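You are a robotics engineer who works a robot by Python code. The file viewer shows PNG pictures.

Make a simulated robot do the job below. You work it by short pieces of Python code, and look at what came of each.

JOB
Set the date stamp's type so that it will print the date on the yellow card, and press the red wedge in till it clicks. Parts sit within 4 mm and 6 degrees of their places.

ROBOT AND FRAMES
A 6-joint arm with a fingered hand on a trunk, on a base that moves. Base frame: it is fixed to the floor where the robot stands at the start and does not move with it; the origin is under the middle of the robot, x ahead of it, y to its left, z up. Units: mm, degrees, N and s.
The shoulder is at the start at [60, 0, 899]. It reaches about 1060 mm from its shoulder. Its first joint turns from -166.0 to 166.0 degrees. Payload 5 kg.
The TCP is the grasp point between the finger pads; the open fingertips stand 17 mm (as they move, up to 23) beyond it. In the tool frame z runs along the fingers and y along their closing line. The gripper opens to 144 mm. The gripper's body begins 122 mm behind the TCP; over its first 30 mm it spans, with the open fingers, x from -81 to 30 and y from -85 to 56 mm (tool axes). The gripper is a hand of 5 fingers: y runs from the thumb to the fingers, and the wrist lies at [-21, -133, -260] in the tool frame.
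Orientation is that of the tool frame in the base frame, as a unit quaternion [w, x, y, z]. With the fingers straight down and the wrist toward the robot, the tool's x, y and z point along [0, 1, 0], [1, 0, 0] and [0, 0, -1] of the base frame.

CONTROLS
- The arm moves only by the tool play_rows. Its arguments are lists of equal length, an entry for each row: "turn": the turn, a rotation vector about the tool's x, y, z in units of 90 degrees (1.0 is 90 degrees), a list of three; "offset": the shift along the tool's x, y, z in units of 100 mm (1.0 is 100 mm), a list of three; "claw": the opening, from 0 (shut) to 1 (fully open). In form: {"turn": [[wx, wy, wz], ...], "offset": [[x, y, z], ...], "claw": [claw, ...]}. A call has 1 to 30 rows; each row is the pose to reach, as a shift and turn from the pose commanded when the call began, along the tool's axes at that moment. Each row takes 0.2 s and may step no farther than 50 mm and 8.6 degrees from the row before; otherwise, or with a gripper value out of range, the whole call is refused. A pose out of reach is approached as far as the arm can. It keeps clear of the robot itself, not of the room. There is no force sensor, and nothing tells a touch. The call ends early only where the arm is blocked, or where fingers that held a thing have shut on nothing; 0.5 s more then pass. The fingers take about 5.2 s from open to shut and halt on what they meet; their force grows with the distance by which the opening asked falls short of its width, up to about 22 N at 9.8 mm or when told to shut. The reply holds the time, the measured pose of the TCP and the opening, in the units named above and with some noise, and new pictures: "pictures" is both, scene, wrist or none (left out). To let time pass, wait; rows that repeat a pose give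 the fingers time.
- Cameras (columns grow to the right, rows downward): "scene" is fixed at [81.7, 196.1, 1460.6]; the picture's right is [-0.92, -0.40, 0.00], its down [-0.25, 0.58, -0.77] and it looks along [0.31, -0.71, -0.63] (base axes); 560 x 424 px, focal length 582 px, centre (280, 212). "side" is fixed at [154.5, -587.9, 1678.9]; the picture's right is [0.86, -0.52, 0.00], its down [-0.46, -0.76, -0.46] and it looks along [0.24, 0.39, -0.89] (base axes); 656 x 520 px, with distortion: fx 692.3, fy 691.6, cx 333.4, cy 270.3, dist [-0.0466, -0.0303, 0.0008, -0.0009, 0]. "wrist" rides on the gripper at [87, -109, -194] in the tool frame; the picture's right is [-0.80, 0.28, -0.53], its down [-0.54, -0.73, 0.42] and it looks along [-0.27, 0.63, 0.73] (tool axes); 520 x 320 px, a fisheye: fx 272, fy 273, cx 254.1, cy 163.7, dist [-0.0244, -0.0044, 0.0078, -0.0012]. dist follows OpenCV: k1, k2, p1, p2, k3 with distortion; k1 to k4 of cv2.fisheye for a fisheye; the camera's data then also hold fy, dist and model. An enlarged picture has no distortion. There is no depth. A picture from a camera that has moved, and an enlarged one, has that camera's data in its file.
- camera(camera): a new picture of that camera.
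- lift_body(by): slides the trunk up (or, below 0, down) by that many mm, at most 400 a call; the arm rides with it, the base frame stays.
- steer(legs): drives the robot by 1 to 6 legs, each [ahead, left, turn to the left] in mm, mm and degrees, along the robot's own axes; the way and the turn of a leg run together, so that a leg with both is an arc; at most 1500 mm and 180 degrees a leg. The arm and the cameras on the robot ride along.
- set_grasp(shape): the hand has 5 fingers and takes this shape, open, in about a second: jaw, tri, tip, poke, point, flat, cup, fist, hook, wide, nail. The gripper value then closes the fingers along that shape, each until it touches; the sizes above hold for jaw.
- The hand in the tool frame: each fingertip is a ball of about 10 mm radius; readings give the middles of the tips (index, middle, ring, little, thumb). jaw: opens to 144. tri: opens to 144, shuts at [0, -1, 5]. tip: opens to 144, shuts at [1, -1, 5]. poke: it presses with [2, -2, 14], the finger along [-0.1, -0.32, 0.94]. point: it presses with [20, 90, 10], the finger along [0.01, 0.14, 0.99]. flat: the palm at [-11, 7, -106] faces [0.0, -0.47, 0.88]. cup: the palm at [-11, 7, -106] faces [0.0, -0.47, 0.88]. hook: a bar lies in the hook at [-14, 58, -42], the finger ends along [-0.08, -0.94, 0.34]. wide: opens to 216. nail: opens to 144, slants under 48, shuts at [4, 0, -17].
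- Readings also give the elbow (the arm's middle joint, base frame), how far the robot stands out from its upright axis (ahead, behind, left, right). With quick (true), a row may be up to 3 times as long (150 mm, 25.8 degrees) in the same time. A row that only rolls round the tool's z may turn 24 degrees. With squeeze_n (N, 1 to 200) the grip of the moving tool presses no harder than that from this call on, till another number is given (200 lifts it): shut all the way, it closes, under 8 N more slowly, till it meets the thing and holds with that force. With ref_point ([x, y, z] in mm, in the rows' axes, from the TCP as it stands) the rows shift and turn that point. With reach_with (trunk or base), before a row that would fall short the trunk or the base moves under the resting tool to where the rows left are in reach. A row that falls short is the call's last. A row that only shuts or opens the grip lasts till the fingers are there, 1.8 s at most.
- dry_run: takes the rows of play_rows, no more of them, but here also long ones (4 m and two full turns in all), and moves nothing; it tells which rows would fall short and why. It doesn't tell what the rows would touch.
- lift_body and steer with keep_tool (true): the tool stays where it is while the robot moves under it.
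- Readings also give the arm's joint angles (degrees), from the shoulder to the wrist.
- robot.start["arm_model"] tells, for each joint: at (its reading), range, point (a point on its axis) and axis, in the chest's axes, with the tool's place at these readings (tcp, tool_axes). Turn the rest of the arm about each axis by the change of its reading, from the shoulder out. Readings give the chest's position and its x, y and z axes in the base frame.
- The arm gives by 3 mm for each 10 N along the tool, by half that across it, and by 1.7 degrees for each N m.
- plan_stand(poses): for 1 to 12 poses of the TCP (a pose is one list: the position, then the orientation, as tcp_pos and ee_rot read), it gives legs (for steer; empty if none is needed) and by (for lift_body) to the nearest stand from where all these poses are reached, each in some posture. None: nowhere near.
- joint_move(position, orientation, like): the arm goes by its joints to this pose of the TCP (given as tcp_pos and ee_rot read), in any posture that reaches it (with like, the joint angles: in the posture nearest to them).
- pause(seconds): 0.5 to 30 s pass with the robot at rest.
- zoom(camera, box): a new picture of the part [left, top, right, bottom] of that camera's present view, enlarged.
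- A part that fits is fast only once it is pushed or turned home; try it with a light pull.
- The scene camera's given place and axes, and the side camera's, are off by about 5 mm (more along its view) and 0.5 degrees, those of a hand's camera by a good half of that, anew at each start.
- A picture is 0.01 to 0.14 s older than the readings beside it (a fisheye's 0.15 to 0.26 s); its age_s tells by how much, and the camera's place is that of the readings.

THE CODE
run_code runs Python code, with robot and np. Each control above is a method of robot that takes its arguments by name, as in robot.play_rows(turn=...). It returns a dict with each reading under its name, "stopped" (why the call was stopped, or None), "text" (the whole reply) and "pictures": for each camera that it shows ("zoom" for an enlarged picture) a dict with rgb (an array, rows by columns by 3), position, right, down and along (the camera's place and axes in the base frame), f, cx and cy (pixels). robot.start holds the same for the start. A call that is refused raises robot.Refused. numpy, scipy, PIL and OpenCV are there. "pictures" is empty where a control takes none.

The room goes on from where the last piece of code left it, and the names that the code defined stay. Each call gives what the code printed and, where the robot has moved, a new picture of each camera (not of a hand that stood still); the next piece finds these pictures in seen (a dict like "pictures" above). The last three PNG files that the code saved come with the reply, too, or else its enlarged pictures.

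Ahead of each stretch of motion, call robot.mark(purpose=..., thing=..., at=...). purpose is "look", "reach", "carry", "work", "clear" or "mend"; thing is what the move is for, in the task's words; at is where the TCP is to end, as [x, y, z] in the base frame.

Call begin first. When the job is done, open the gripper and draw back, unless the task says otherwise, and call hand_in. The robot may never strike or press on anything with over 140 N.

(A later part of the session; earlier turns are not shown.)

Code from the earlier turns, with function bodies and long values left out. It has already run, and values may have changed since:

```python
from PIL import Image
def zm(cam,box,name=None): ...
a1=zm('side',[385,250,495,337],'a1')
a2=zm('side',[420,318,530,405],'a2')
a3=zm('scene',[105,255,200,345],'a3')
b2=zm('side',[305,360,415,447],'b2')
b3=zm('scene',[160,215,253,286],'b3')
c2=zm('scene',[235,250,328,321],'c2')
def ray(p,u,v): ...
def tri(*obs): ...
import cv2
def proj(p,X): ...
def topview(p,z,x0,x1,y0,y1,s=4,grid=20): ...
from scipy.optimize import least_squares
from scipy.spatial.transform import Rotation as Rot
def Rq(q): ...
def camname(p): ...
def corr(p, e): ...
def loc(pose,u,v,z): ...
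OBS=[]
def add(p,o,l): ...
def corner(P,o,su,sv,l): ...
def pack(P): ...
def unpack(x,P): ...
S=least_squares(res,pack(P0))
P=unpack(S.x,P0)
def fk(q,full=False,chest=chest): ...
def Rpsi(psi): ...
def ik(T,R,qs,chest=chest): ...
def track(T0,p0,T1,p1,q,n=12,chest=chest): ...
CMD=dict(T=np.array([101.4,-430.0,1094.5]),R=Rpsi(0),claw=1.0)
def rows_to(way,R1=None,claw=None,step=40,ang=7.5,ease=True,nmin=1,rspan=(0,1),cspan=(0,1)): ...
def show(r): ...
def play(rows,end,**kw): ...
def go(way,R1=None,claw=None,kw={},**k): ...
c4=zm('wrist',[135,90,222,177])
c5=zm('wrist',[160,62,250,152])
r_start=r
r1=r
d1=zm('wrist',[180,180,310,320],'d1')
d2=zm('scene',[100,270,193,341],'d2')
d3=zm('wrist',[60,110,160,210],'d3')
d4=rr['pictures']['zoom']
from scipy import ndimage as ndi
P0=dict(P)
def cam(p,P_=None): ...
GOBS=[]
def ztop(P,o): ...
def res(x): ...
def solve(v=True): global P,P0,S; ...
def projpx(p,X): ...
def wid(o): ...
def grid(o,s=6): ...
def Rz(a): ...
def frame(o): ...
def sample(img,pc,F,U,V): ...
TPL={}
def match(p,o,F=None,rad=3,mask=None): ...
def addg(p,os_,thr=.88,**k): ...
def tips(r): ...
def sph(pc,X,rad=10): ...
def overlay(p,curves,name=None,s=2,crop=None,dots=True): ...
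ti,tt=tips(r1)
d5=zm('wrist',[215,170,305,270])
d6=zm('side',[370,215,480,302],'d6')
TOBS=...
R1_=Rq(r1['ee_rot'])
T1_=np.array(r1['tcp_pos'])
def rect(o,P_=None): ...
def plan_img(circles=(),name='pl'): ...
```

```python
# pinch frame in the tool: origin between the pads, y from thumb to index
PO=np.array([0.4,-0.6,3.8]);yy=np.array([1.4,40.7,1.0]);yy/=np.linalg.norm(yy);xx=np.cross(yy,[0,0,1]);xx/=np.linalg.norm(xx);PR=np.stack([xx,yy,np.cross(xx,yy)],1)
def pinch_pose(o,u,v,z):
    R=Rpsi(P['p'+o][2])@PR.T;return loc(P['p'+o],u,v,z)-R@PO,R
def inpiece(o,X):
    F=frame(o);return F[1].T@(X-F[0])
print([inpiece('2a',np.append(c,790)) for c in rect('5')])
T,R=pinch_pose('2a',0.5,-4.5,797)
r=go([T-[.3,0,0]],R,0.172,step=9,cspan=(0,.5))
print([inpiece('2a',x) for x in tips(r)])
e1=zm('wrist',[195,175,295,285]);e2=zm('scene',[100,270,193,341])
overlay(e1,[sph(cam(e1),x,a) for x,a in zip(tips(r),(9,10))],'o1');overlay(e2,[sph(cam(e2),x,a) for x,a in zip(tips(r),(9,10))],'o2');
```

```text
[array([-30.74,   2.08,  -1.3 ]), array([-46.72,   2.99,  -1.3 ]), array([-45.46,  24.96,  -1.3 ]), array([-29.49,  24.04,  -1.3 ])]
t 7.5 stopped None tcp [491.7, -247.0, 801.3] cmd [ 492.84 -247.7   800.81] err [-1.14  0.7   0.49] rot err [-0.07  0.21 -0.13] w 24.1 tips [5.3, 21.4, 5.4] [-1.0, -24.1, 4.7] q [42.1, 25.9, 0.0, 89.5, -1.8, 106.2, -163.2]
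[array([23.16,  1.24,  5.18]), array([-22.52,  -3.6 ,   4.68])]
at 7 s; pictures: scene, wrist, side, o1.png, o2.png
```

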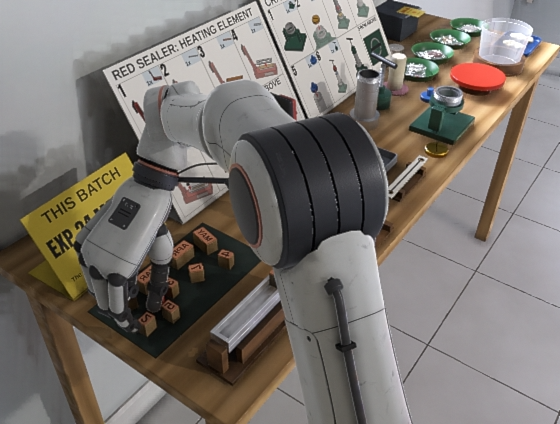

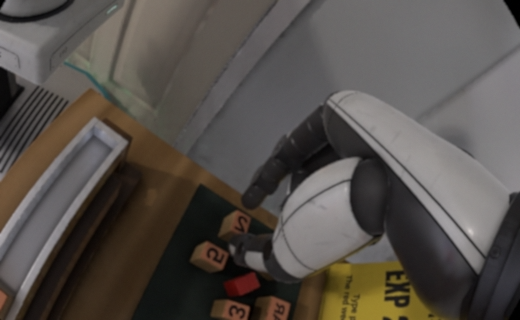

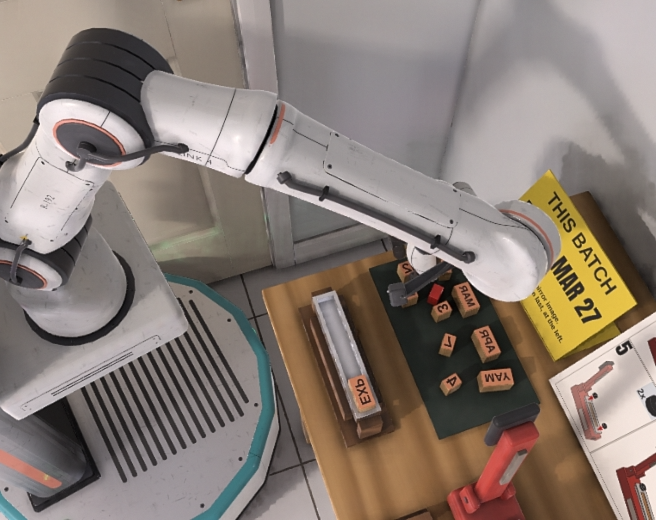

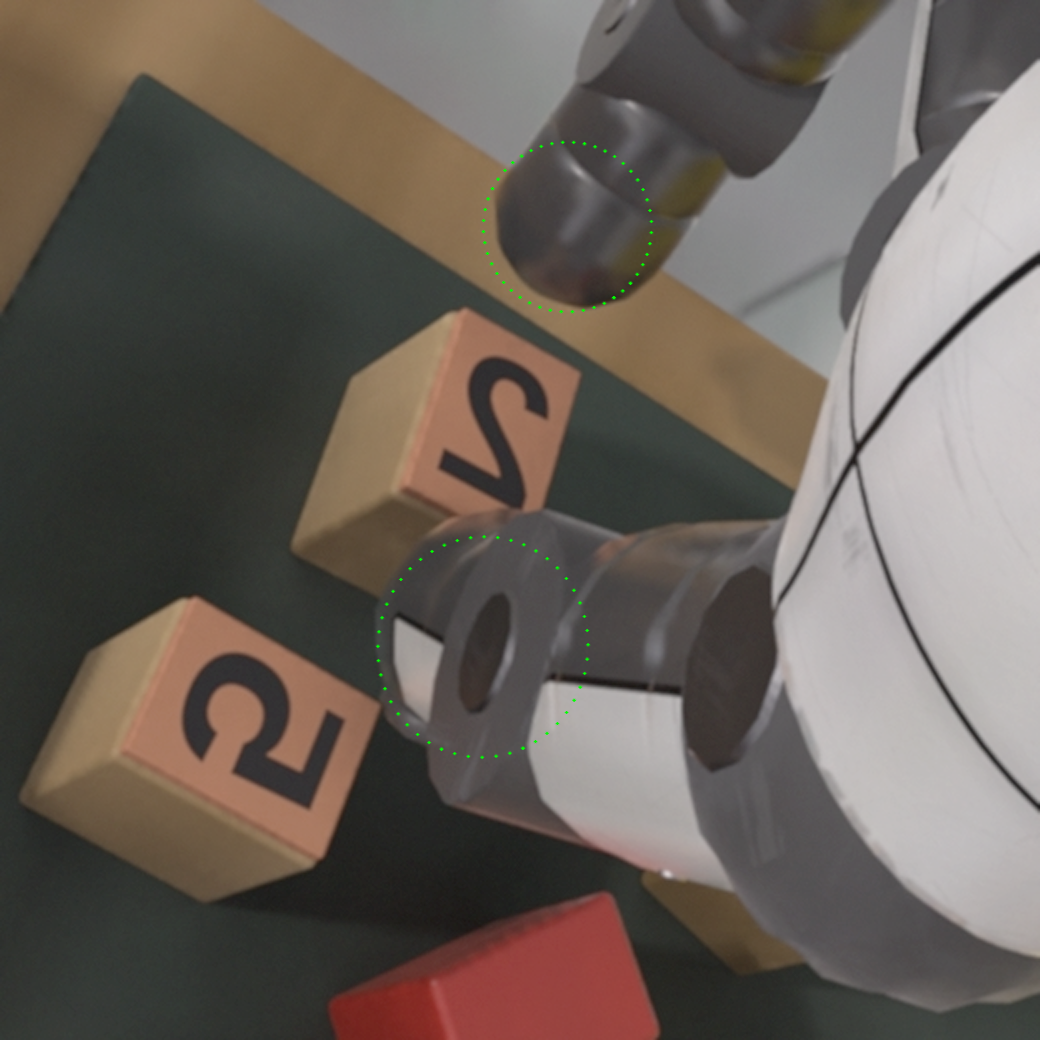

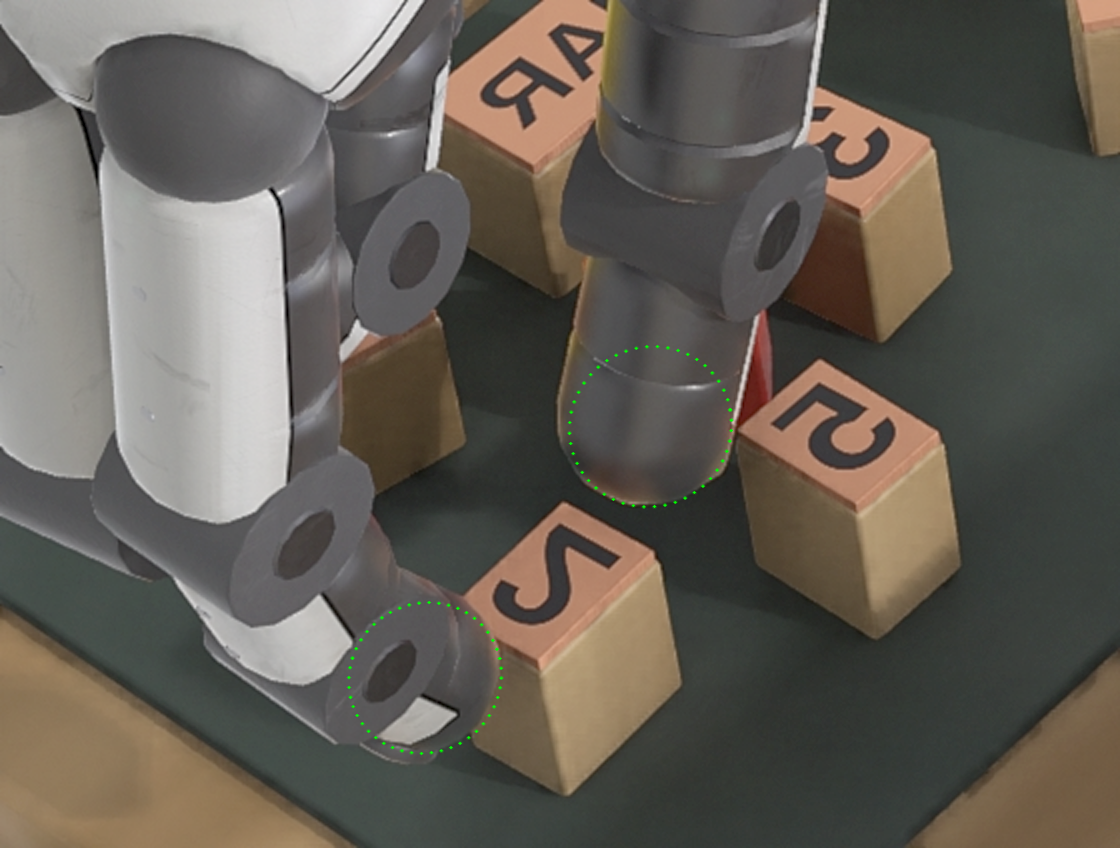

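```python
r2=r;print(r['text'])
def dev(p,o,**k):
    L,UV,c=match(p,o,**k)
    if L is None: return None
    pc=cam(p);F=frame(o);X=[]
    for uv in UV:
        oo,d=ray(pc,*uv);X.append(inpiece(o,oo+d*(F[0][2]-oo[2])/d[2])[:2])
    X=np.array(X);a=L-L.mean(0);b=X-X.mean(0)
    return (X-L).mean(0).round(2),round(float(np.degrees(np.arctan2((a[:,0]*b[:,1]-a[:,1]*b[:,0]).sum(),(a*b).sum()))),2),round(c,2)
for p in(e1,e2): print([dev(p,o) for o in('2a','5')])
for rr_,p in((r_start,c4),(r1,d5),(r2,e1)):
    R_=Rq(rr_['ee_rot']);print(R_.T@(p['position']-rr_['tcp_pos']),(R_.T@p['along']).round(4).tolist(),(R_.T@p['right']).round(4).tolist(),p['position']-rr_['tcp_pos']-R_@[87,-109,-194])
R2_=Rq(r2['ee_rot']);T2_=np.array(r2['tcp_pos'])
for n,o in (('thumbIP',[(cam(e1),243,326),(cam(e2),388.5,117.5)]),('indexDIP',[(cam(e1),309,6),(cam(e2),195,336.5)]),('index tip',[(cam(e1),291.5,109),(cam(e2),211,338)])):
    X,e=tri(*o);print(n,R2_.T@(X-T2_),e,inpiece('2a',X))
e3=zm('wrist',[215,170,305,270])
Image.fromarray(np.concatenate([overlay(d5,[],s=1),overlay(e3,[],s=1)],1)).save('o1.png')
e4=zm('side',[370,215,480,302],'o2')
```

```text
t: 7.5
tcp_pos: [491.7, -247.0, 801.3]
ee_rot: [-0.001, 0.092, 0.996, 0.013]
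gripper_width: 24.1
shape: tip
fingertips: [[5.3, 21.4, 5.4], [-16.9, -4.9, -67.4], [-34.9, -9.8, -79.6], [-51.9, -11.8, -87.6], [-1.0, -24.1, 4.7]]
joint angles: [42.1, 25.9, 0.0, 89.5, -1.8, 106.2, -163.2]
elbow: [199.8, -126.0, 1201.0]
joints allow a turn about the tool's z of: [100.0, -10.0]
trunk travel left (down, up): [-308.0, 282.0]
robot x, y, heading: [-1.8, -1.5, 0.1]
stands out: [585.0, 319.0, 319.0, 456.0]
chest position: [0.0, -0.6, 899.0]
chest axes: [[1.0, 0.0, -0.0008], [0.0, 1.0, 0.0006], [0.0008, -0.0006, 1.0]]
[(array([ 0.68, -0.06]), 0.05, np.float64(0.96)), (array([-0.01,  0.84]), -0.06, np.float64(0.99))]
[(array([-0.2, -0.1]), 0.11, np.float64(1.0)), (array([ 0.11, -0.11]), 0.01, np.float64(0.99))]
[  85.16 -109.67 -192.53] [-0.2648, 0.6273, 0.7324] [-0.7956, 0.2871, -0.5334] [-0.67 -1.83 -1.47]
[  87.87 -110.39 -192.7 ] [-0.2637, 0.6289, 0.7314] [-0.7973, 0.2846, -0.5322] [-1.07 -1.24 -1.3 ]
[  87.08 -109.28 -193.79] [-0.2656, 0.626, 0.7332] [-0.7961, 0.2865, -0.533] [-0.13 -0.26 -0.21]
thumbIP [ 12.04 -37.49 -26.  ] [0.0, 0.0] [-36.27   9.75  35.08]
indexDIP [ 16.02  34.11 -14.25] [0.1, 0.1] [35.7  11.48 25.19]
index tip [ 5.1  22.16  4.03] [0.6, 0.6] [23.88  1.02  6.57]
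at 7 s; pictures: o1.png, o2.png
```

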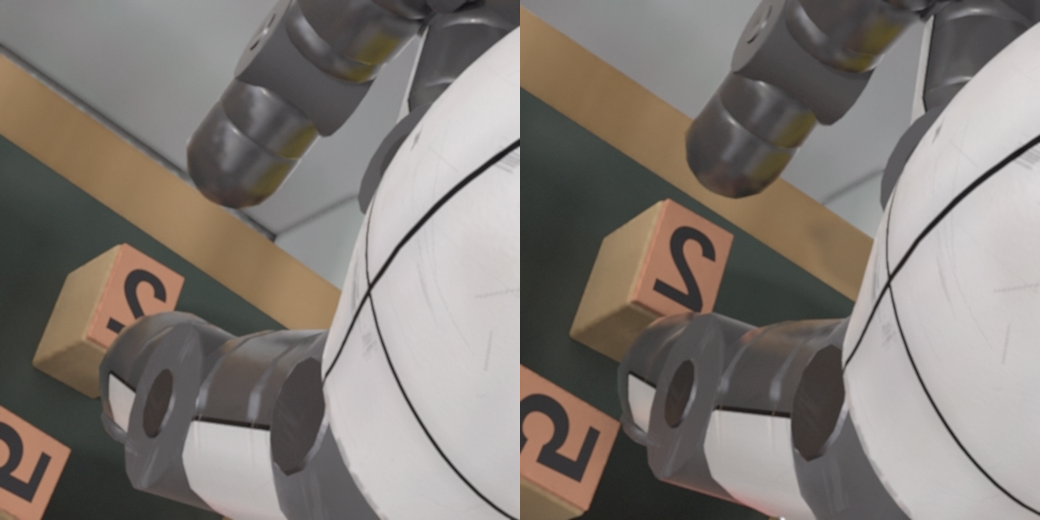

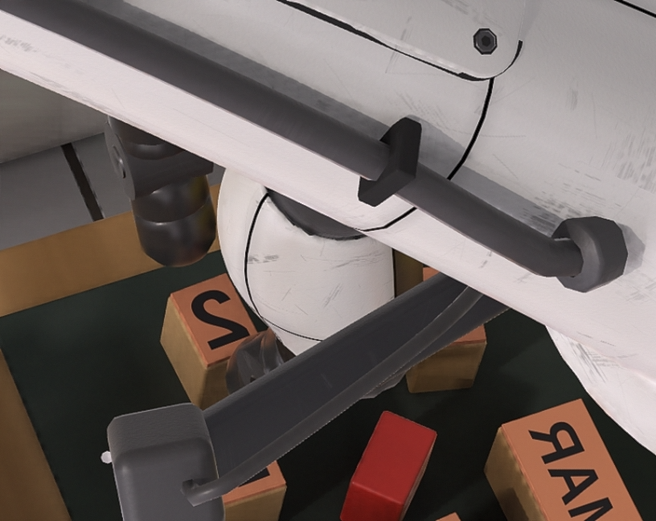

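```python
for x in (r_start,r1,r2): print(x['fingertips'],x['gripper_width'],x['chest position'],x['chest axes'])
for x in (r_start,r1,r2):
    Cx=np.array(x['chest axes']).T;t,R_=fk(np.array(x['joint angles']),chest=np.zeros(3));print(Cx@t+x['chest position']-x['tcp_pos'])
e5=zm('scene',[70,215,200,345],'o1')
e6=zm('wrist',[225,80,385,240]);overlay(e6,[],'o2');
```

```text
[[-0.4, 76.0, 4.5], [-13.0, -4.5, -60.0], [-35.9, -10.4, -71.1], [-51.6, -11.8, -81.8], [0.0, -83.1, 3.5]] 140.0 [-0.0, -0.4, 898.4] [[1.0, 0.0, 0.0005], [0.0, 1.0, 0.0007], [-0.0005, -0.0007, 1.0]]
[[1.0, 23.0, 4.2], [-13.6, -4.7, -67.5], [-34.9, -9.8, -79.6], [-51.9, -11.8, -87.6], [-0.3, -25.2, 3.2]] 29.5 [0.0, -0.6, 899.0] [[1.0, 0.0, -0.0008], [0.0, 1.0, 0.0006], [0.0008, -0.0006, 1.0]]
[[5.3, 21.4, 5.4], [-16.9, -4.9, -67.4], [-34.9, -9.8, -79.6], [-51.9, -11.8, -87.6], [-1.0, -24.1, 4.7]] 24.1 [0.0, -0.6, 899.0] [[1.0, 0.0, -0.0008], [0.0, 1.0, 0.0006], [0.0008, -0.0006, 1.0]]
[ 1.53  0.75 -0.61]
[-0.41  0.84  0.18]
[0.62 1.2  0.88]
at 7 s; pictures: o1.png, o2.png
```

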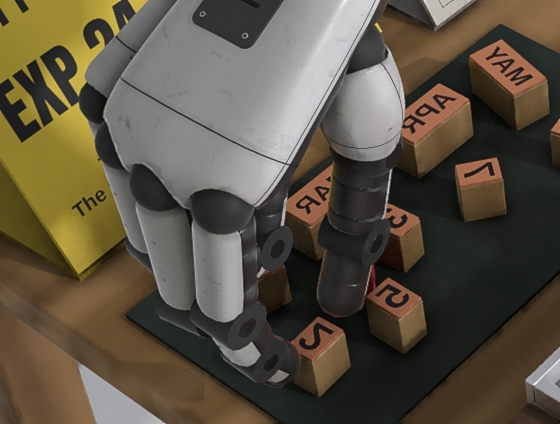

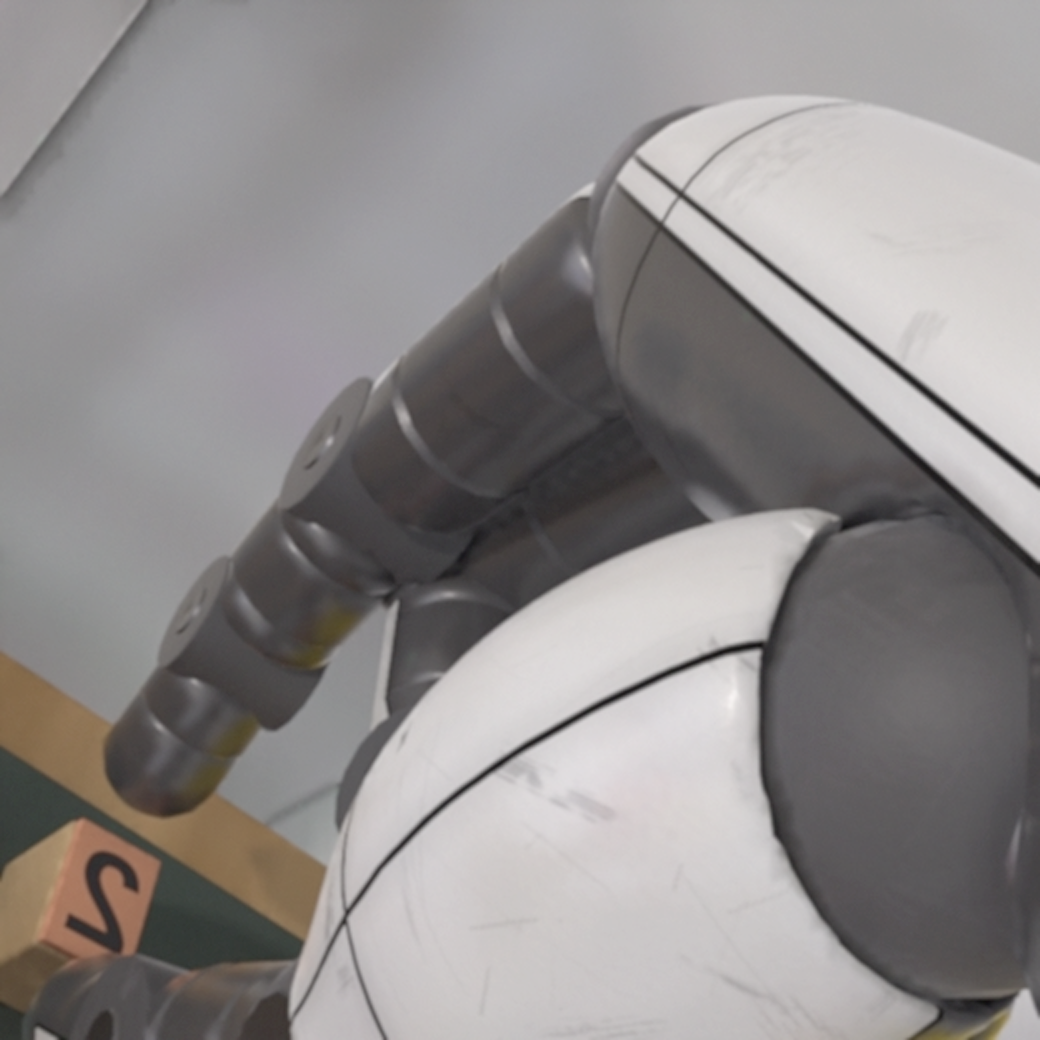

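```python
def pframe(ti,tt,yaw=None):
    ti=np.array(ti,float);tt=np.array(tt,float);y=(ti-tt)/np.linalg.norm(ti-tt);o=(ti-10*y+tt+11*y)/2
    if yaw is not None: y=np.array([np.sin(np.radians(yaw)),np.cos(np.radians(yaw)),y[2]]);y/=np.linalg.norm(y)
    x=np.cross(y,[0,0,1]);x/=np.linalg.norm(x);return o,np.stack([x,y,np.cross(x,y)],1)
def rows_of(poses):
    T0,R0=CMD['T'],CMD['R']
    return dict(turn=[(Rot.from_matrix(R0.T@R).as_rotvec()/(np.pi/2)).tolist() for T,R,c in poses],offset=[(R0.T@(T-T0)/100).tolist() for T,R,c in poses],claw=[float(c) for T,R,c in poses]),poses[-1]
def steps(poses):
    ps=[(CMD['T'],CMD['R'],0)]+list(poses)
    return max(np.linalg.norm(a[0]-b[0]) for a,b in zip(ps,ps[1:])),max(np.degrees(Rot.from_matrix(a[1].T@b[1]).magnitude()) for a,b in zip(ps,ps[1:]))
def slerp(R0,R1,s): return R0@Rot.from_rotvec(Rot.from_matrix(R0.T@R1).as_rotvec()*s).as_matrix()
PO,PR=pframe(r2['fingertips'][0],r2['fingertips'][4],8)
R1=Rpsi(P['p2a'][2]-90)@PR.T;X1=loc(P['p2a'],0,0,784.3);X0=CMD['T']+CMD['R']@PO
zs=[803,810,813,814,814,814,814,814,814,814,814,814,813,811,806,798,790,785.5,784.3]
ss=np.concatenate([[0,0.02],np.linspace(.08,.98,12),[1]*5])
poses=[]
for z,s in zip(zs,ss):
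    R=slerp(CMD['R'],R1,s);X=X0+(X1-X0)*s;X[2]=z;poses.append((X-R@PO,R,CMD['claw']))
print(steps(poses))
robot.mark(purpose='reach',thing='type 2',at=poses[-1][0].tolist())
r=r3=play(*rows_of(poses));print(r['fingertips'])
print([inpiece('2a',x) for x in tips(r)])
def look(r,box_w=[195,170,305,280],n=('o1','o2','o3'),X=None,half=46):
    X=np.mean(tips(r),0) if X is None else X
    out=[zm('wrist',box_w)]
    for c,k in(('scene',1),('side',1.18)):
        u,v=proj(cam(robot.start['pictures'][c]),X);h=half*k
        out.append(zm(c,[int(u-h),int(v-h*.77),int(u+h),int(v+h*.77)]))
    for p,nm in zip(out,n): overlay(p,[sph(cam(p),x,a) for x,a in zip(tips(r),(10,11))],nm,s=2 if nm=='o1' else 1)
    R_=Rq(r['ee_rot']);print('cam-tcp',out[0]['position']-r['tcp_pos']-R_@[87,-109,-194])
    return out
f1=look(r)
for p in f1: print([dev(p,o) for o in('2a','5','2b','3')])
```

```text
(np.float64(8.0), np.float64(7.856996777316361))
t 11.5 stopped None tcp [489.1, -249.3, 788.6] cmd [ 488.23 -250.3   789.37] err [ 0.87  1.   -0.77] rot err [ 0.22 -0.03  0.11] w 28.4 tips [9.5, 21.6, 5.5] [-1.0, -24.1, 4.7] q [38.2, -3.9, 0.0, 129.4, 28.7, 26.3, -57.1]
[[9.5, 21.6, 5.5], [-20.1, -5.7, -67.1], [-36.2, -9.9, -77.9], [-51.9, -11.8, -87.6], [-1.0, -24.1, 4.7]]
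[array([  5.16, -23.95,  -7.94]), array([ 1.21, 22.78, -7.67])]
cam-tcp [-1.4  -0.66  0.89]
[(array([0.95, 0.77]), 0.07, np.float64(0.94)), None, None, None]
[(array([-0.17, -0.12]), 1.35, np.float64(0.89)), (array([-0.14, -0.57]), -2.41, np.float64(0.55)), None, None]
[None, (array([ 0.02, -0.03]), 0.08, np.float64(1.0)), None, (array([ 0.06, -0.13]), -0.04, np.float64(1.0))]
at 12 s; pictures: scene, wrist, side, o1.png, o2.png, o3.png
```

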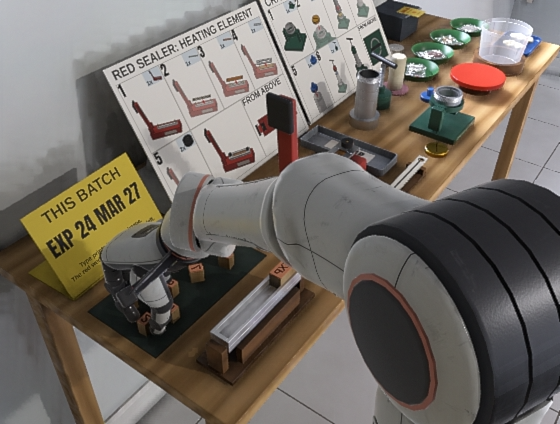

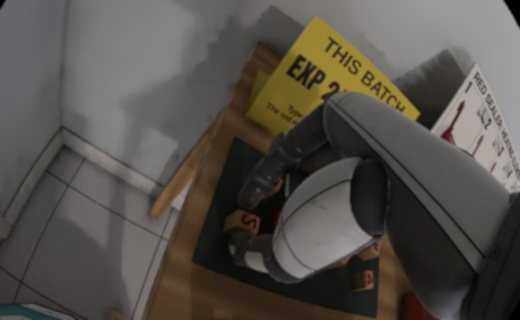

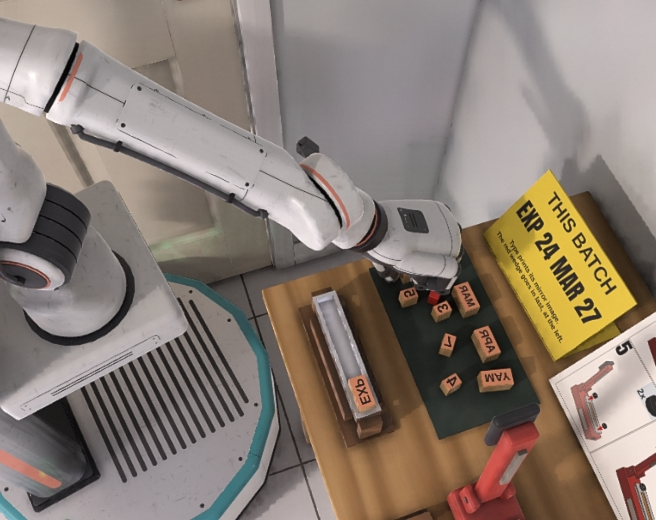

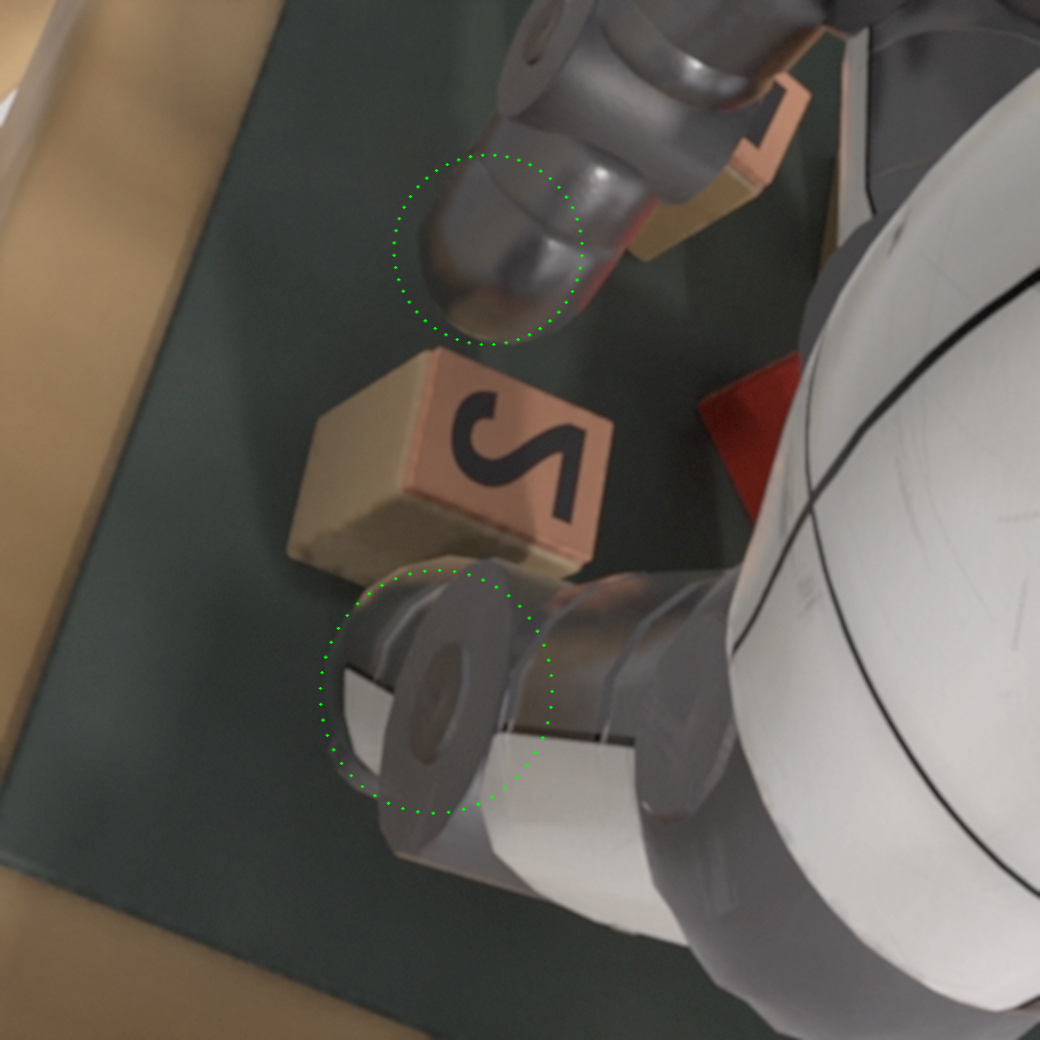

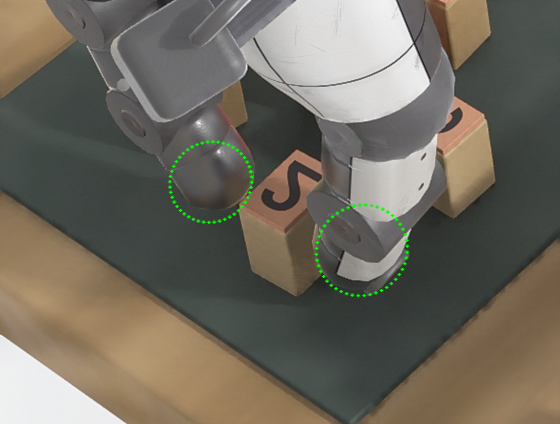

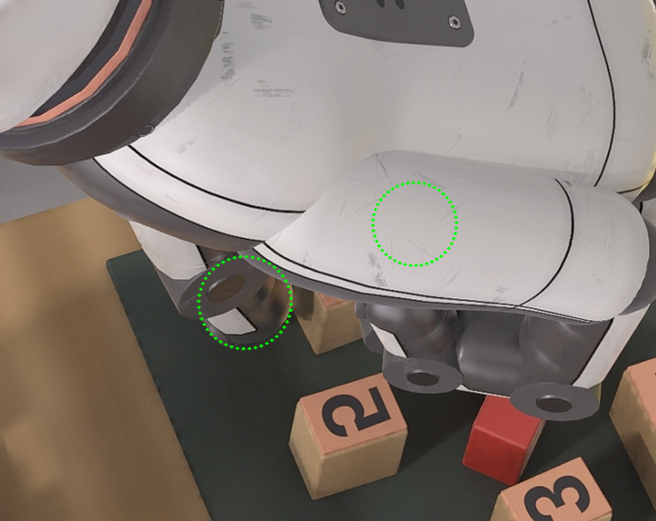

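```python
def grip(c,n=1,**kw): return play(*rows_of([(CMD['T'],CMD['R'],c)]*n),**kw)
r=r4=grip(0,squeeze_n=8);print(r['fingertips'])
print([inpiece('2a',x) for x in tips(r)])
f2=look(r)
for p in f2: print([dev(p,o) for o in('2a','5')])
print(f1[0]['position'],f2[0]['position'],f1[0]['along'].tolist(),f2[0]['along'].tolist(),f1[0]['right'].tolist(),f2[0]['right'].tolist())
```

```text
t 13.4 stopped None tcp [489.0, -249.3, 789.0] cmd [ 488.23 -250.3   789.37] err [ 0.77  1.   -0.37] rot err [ 0.22 -0.03  0.27] w 23.5 tips [2.8, 26.7, 5.2] [-0.7, -7.6, 3.0] q [38.2, -4.0, 0.0, 129.4, 28.7, 26.2, -57.1]
[[2.8, 26.7, 5.2], [-14.0, -6.0, -76.6], [-34.8, -10.1, -87.4], [-51.2, -10.2, -94.9], [-0.7, -7.6, 3.0]]
[array([ -2.28, -27.95,  -7.19]), array([-0.81,  6.52, -5.38])]
cam-tcp [-1.92 -0.78  0.79]
[None, None]
[None, (array([ 0.12, -0.08]), -0.12, np.float64(0.89))]
[None, (array([0.01, 0.07]), 0.12, np.float64(1.0))]
[ 406.4 -134.8  982.4] [ 406.1 -134.7  982.7] [0.5309, -0.4391, -0.7248] [0.5316, -0.4398, -0.7239] [0.0354, -0.843, 0.5367] [0.0347, -0.8425, 0.5375]
at 13 s; pictures: scene, wrist, side, o1.png, o2.png, o3.png
```

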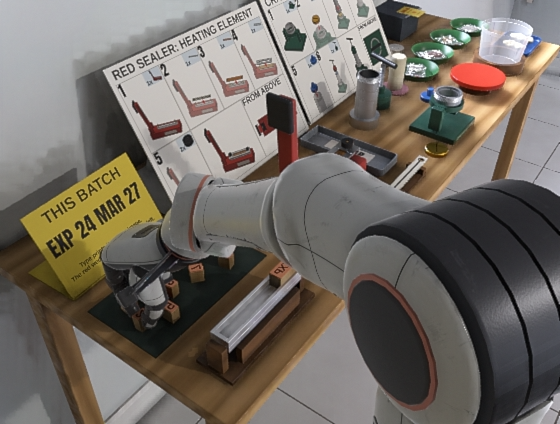

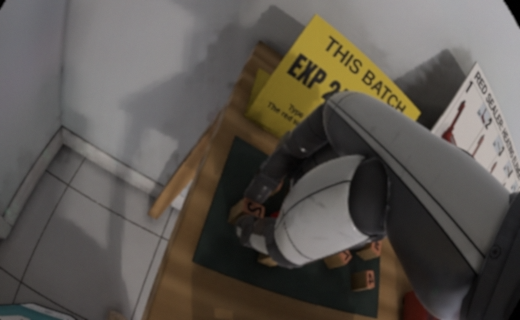

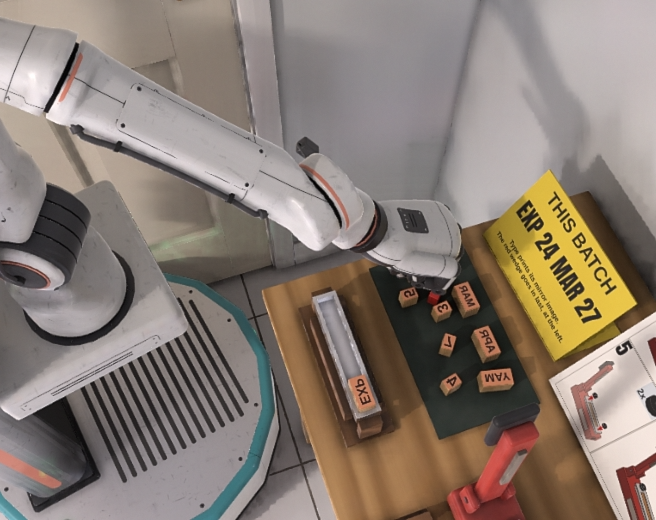

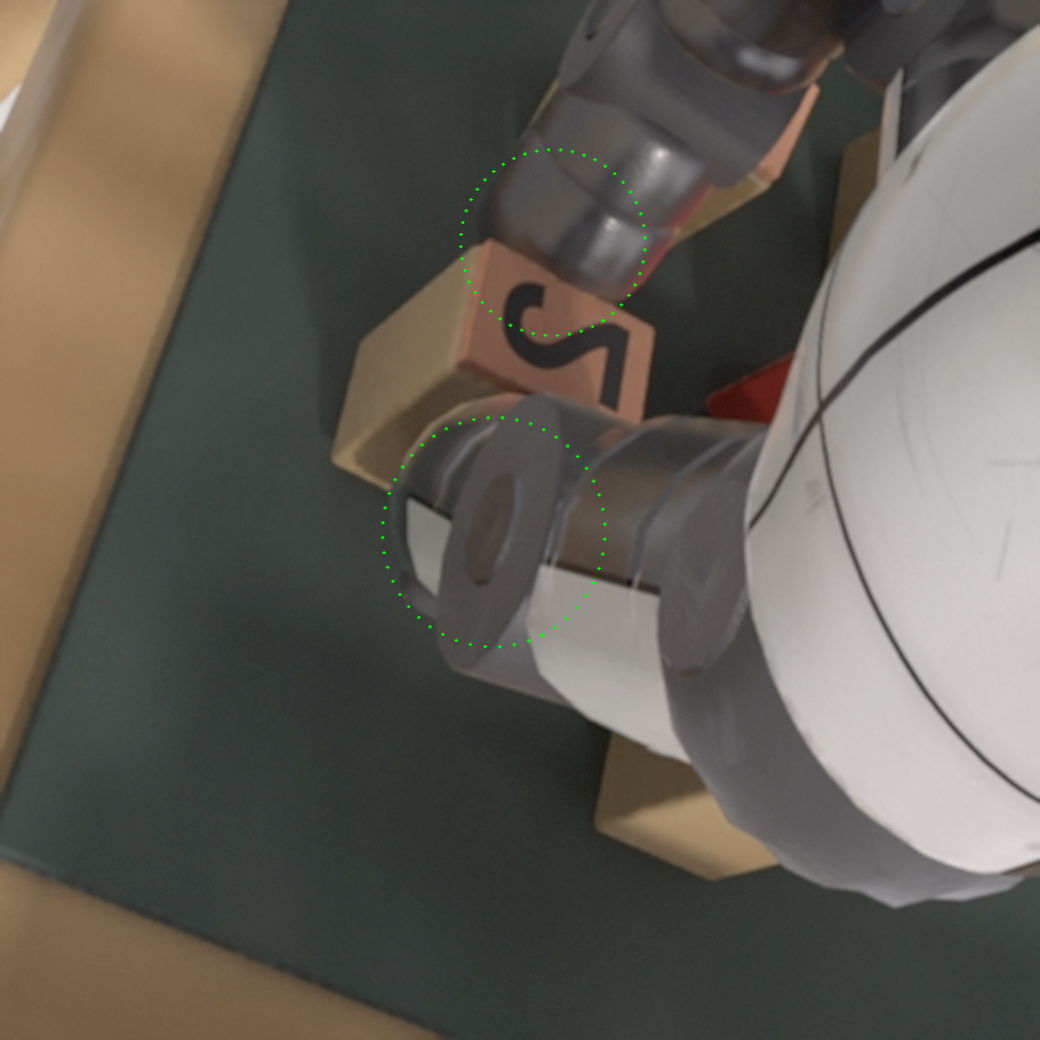

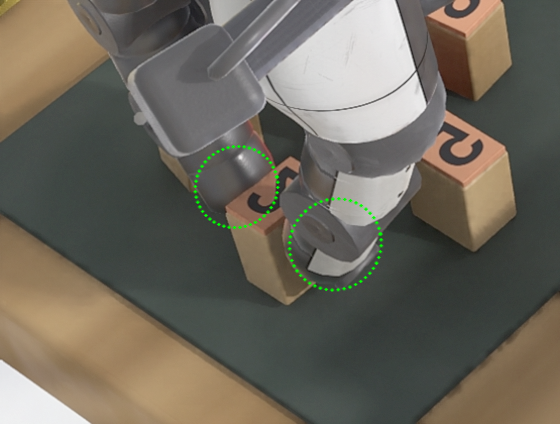

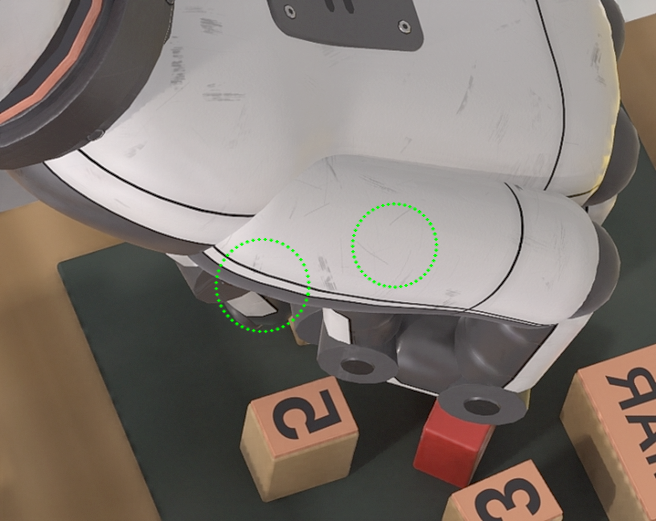

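```python
def lc(o,su,sv,l):
    if o=='W': return np.array([su*10.86,sv*6.86,-21.3*(1-l)])
    g=.4*(1-l);return np.array([su*(10.55+g),sv*(wid(o)/2+g),-0.3-25.4*(1-l)])
def fit6(o,F0,cs=(),gs=(),prior=(5,5),v=True):
    def mk(x): return F0[0]+x[:3],F0[1]@Rot.from_rotvec(np.radians(x[3:])).as_matrix()
    def f(x):
        F=mk(x);r=[]
        for p,su,sv,l,u,v_ in cs: r+=list((proj(cam(p),F[0]+F[1]@lc(o,su,sv,l))-[u,v_])/(1.5*(2 if camname(p)=='wrist' else 1)))
        for p,L,UV in gs: r+=list(((proj(cam(p),F[0]+L@F[1][:,:2].T)-UV)/(4 if camname(p)=='wrist' else .5)).ravel())
        return np.concatenate([r,x[:3]/prior[0],x[3:]/prior[1]])
    s=least_squares(f,np.zeros(6))
    if v: print('fit rms',np.sqrt((s.fun[:-6]**2).mean()).round(2),'sd',np.sqrt(np.diag(np.linalg.inv(s.jac.T@s.jac))))
    return mk(s.x)
def rel(F,G): return G[1].T@(F[0]-G[0]),np.degrees(Rot.from_matrix(G[1].T@F[1]).as_rotvec())
h=lambda p,l:[(p,a,b,c,u/2,v/2) for a,b,c,u,v in l]
Fa=fit6('2a',frame('2a'),h(f1[0],[(1,-1,1,441,347),(-1,-1,1,614,422),(-1,1,1,590,558),(1,1,1,413,487),(1,1,0,286,555),(1,-1,0,317,420)])+[(f1[1],1,-1,1,240,204),(f1[1],-1,-1,1,298,150),(f1[1],1,1,1,285,229),(f1[1],1,1,0,298,298)],prior=(20,20))
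Fb=fit6('2a',frame('2a'),h(f2[0],[(1,-1,1,491,239),(-1,-1,1,655,328),(1,1,1,466,360),(1,1,0,331,461),(1,-1,0,359,338)])+[(f2[1],1,-1,1,228,207),(f2[1],-1,-1,1,290,155),(f2[1],1,1,1,272,234),(f2[1],1,1,0,287,306)],prior=(20,20))
print(rel(Fa,frame('2a')),rel(Fb,frame('2a')))
def hold(u,v,z): return loc(P['pH'],u,v,z),Rz(P['pH'][2])
def to_target(F,G):
    # hand pose that takes a piece now at F to G
    D=G[1]@F[1].T;return G[0]+D@(CMD['T']-F[0]),D@CMD['R']
T,R=to_target(Fb,hold(0,0,861));print(T,np.degrees(Rot.from_matrix(Rpsi(-110).T@R).as_rotvec()))
T0=CMD['T']
rows,end=rows_to([T0+[0,0,25],(T0+T)/2+[15,8,52],T+[6,3,18],T],R,step=20,rspan=(.1,.9))
print(len(rows['claw']),robot.dry_run(**rows)['text'])
```

```text
fit rms 0.72 sd [0.8  0.93 1.48 0.96 0.89 0.87]
fit rms 0.86 sd [1.18 1.28 2.   1.04 0.91 0.92]
(array([1.51, 1.28, 1.81]), array([ 0.45, -0.91,  0.45])) (array([ -1.96, -11.77,   0.95]), array([ 4.  , -1.44, -2.41]))
[ 339.73 -311.81  857.36] [-5.02 -0.73 -2.29]
21 every row is in reach
fingertips at the last pose, as now bent (base frame): [[335.0, -338.0, 855.0], [332.0, -295.0, 934.0], [314.0, -284.0, 944.0], [299.0, -279.0, 952.0], [342.0, -305.0, 854.0]]
at 13 s; pictures: scene, wrist, side
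```

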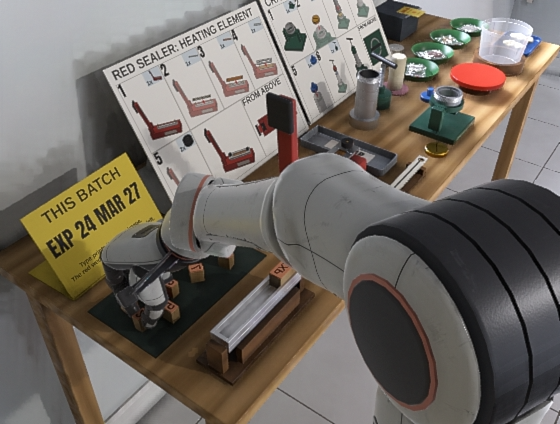

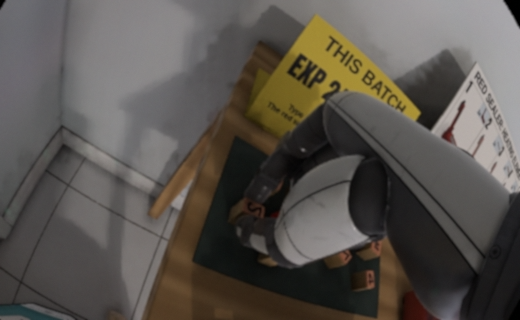

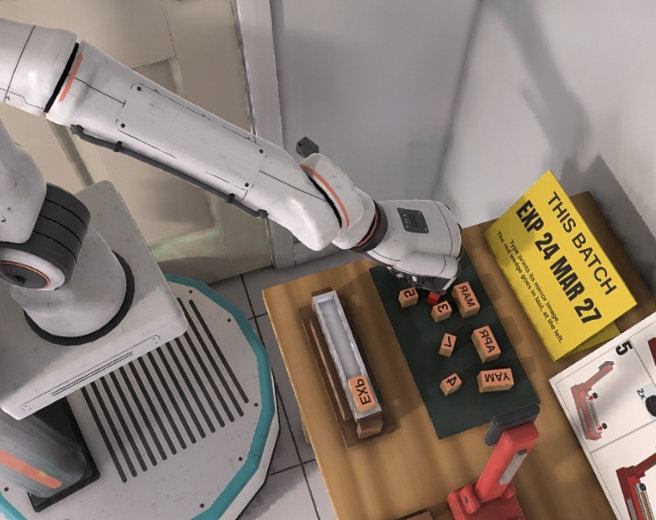

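```python
robot.mark(purpose='carry',thing='type 2',at=(T-[0,0,19]).tolist())
r=r5=play(rows,end);print(r['fingertips'])
f3=look(r)
```

```text
t 18.2 stopped None tcp [339.9, -311.0, 858.3] cmd [ 339.73 -311.81  857.36] err [0.17 0.81 0.94] rot err [-0.23  0.02  0.03] w 17.9 tips [1.5, 25.9, 4.9] [-3.9, -7.1, 2.4] q [26.8, -12.3, 0.0, 128.7, -68.7, 77.1, 79.9]
[[1.5, 25.9, 4.9], [-12.3, -3.3, -83.0], [-35.4, -5.5, -92.5], [-52.9, -8.5, -100.3], [-3.9, -7.1, 2.4]]
cam-tcp [-0.63 -0.57 -1.01]
at 18 s; pictures: scene, wrist, side, o1.png, o2.png, o3.png
```

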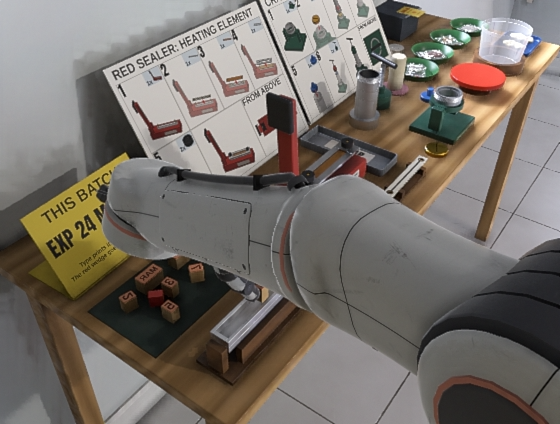

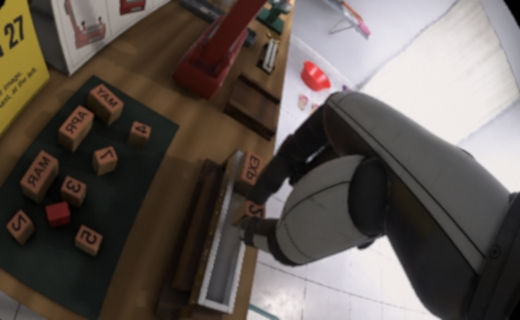

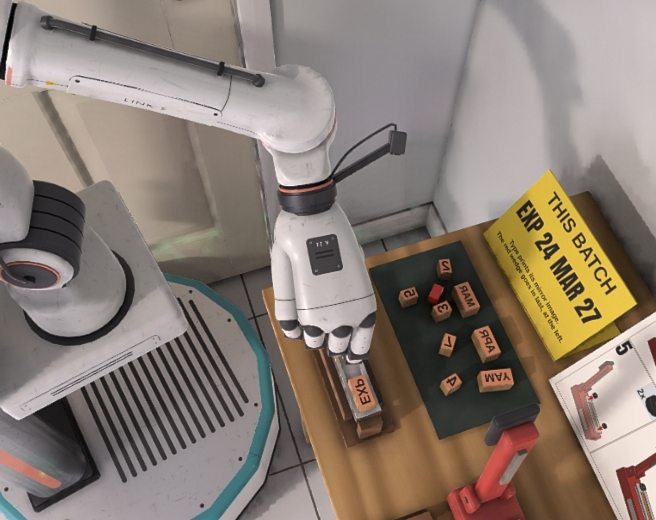

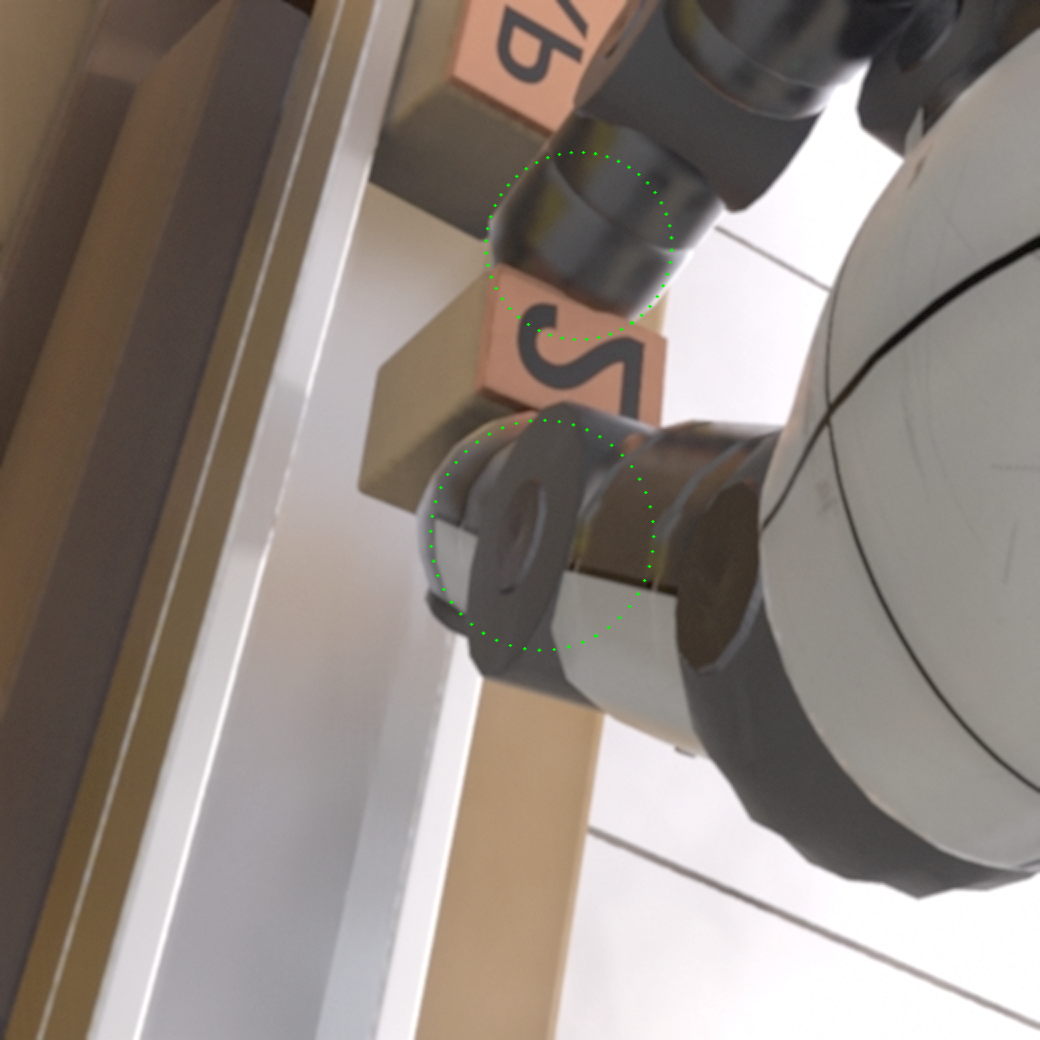

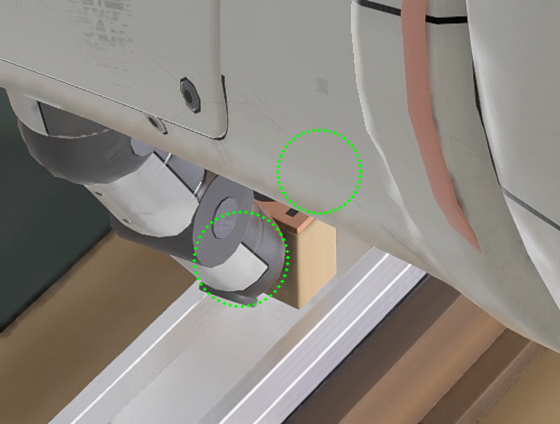

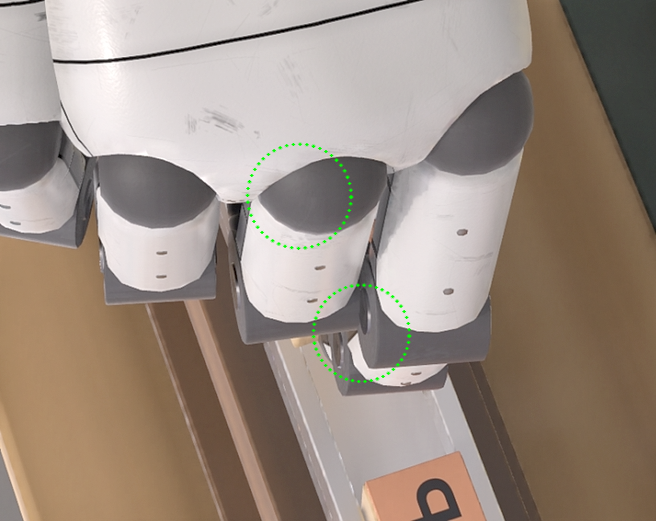

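```python
g1=zm('wrist',[50,80,160,190]);g2=zm('wrist',[0,145,115,260]);g3=zm('wrist',[210,135,290,215]);g4=zm('wrist',[180,240,260,320])
overlay(g3,[],'o1');overlay(g4,[],'o2');
g5=zm('scene',[240,278,282,310]);overlay(g5,[],'o3');
for p in(g1,g2,g3): print([(o,dev(p,o)) for o in('4','7','APR','MAR','3','5','2b','EXP') if dev(p,o)])
```

```text
[('4', (array([0.52, 2.03]), -0.1, np.float64(0.98))), ('7', (array([-1.5 , -1.06]), 0.02, np.float64(0.99))), ('APR', (array([-0.06,  1.87]), -0.1, np.float64(0.99))), ('MAR', (array([0.15, 1.64]), 0.18, np.float64(0.98))), ('3', (array([0.37, 1.58]), -0.07, np.float64(1.0)))]
[('7', (array([-1.45, -1.15]), 0.05, np.float64(0.98))), ('APR', (array([-0.13,  1.9 ]), -0.12, np.float64(0.98))), ('MAR', (array([0.12, 1.61]), -0.19, np.float64(0.98))), ('3', (array([0.3 , 1.63]), -0.01, np.float64(0.98))), ('5', (array([0.25, 1.57]), -0.1, np.float64(0.99))), ('2b', (array([1.42, 0.15]), 0.01, np.float64(1.0)))]
[('EXP', (array([0.34, 2.01]), -0.08, np.float64(0.87)))]
at 18 s; pictures: o1.png, o2.png, o3.png
```

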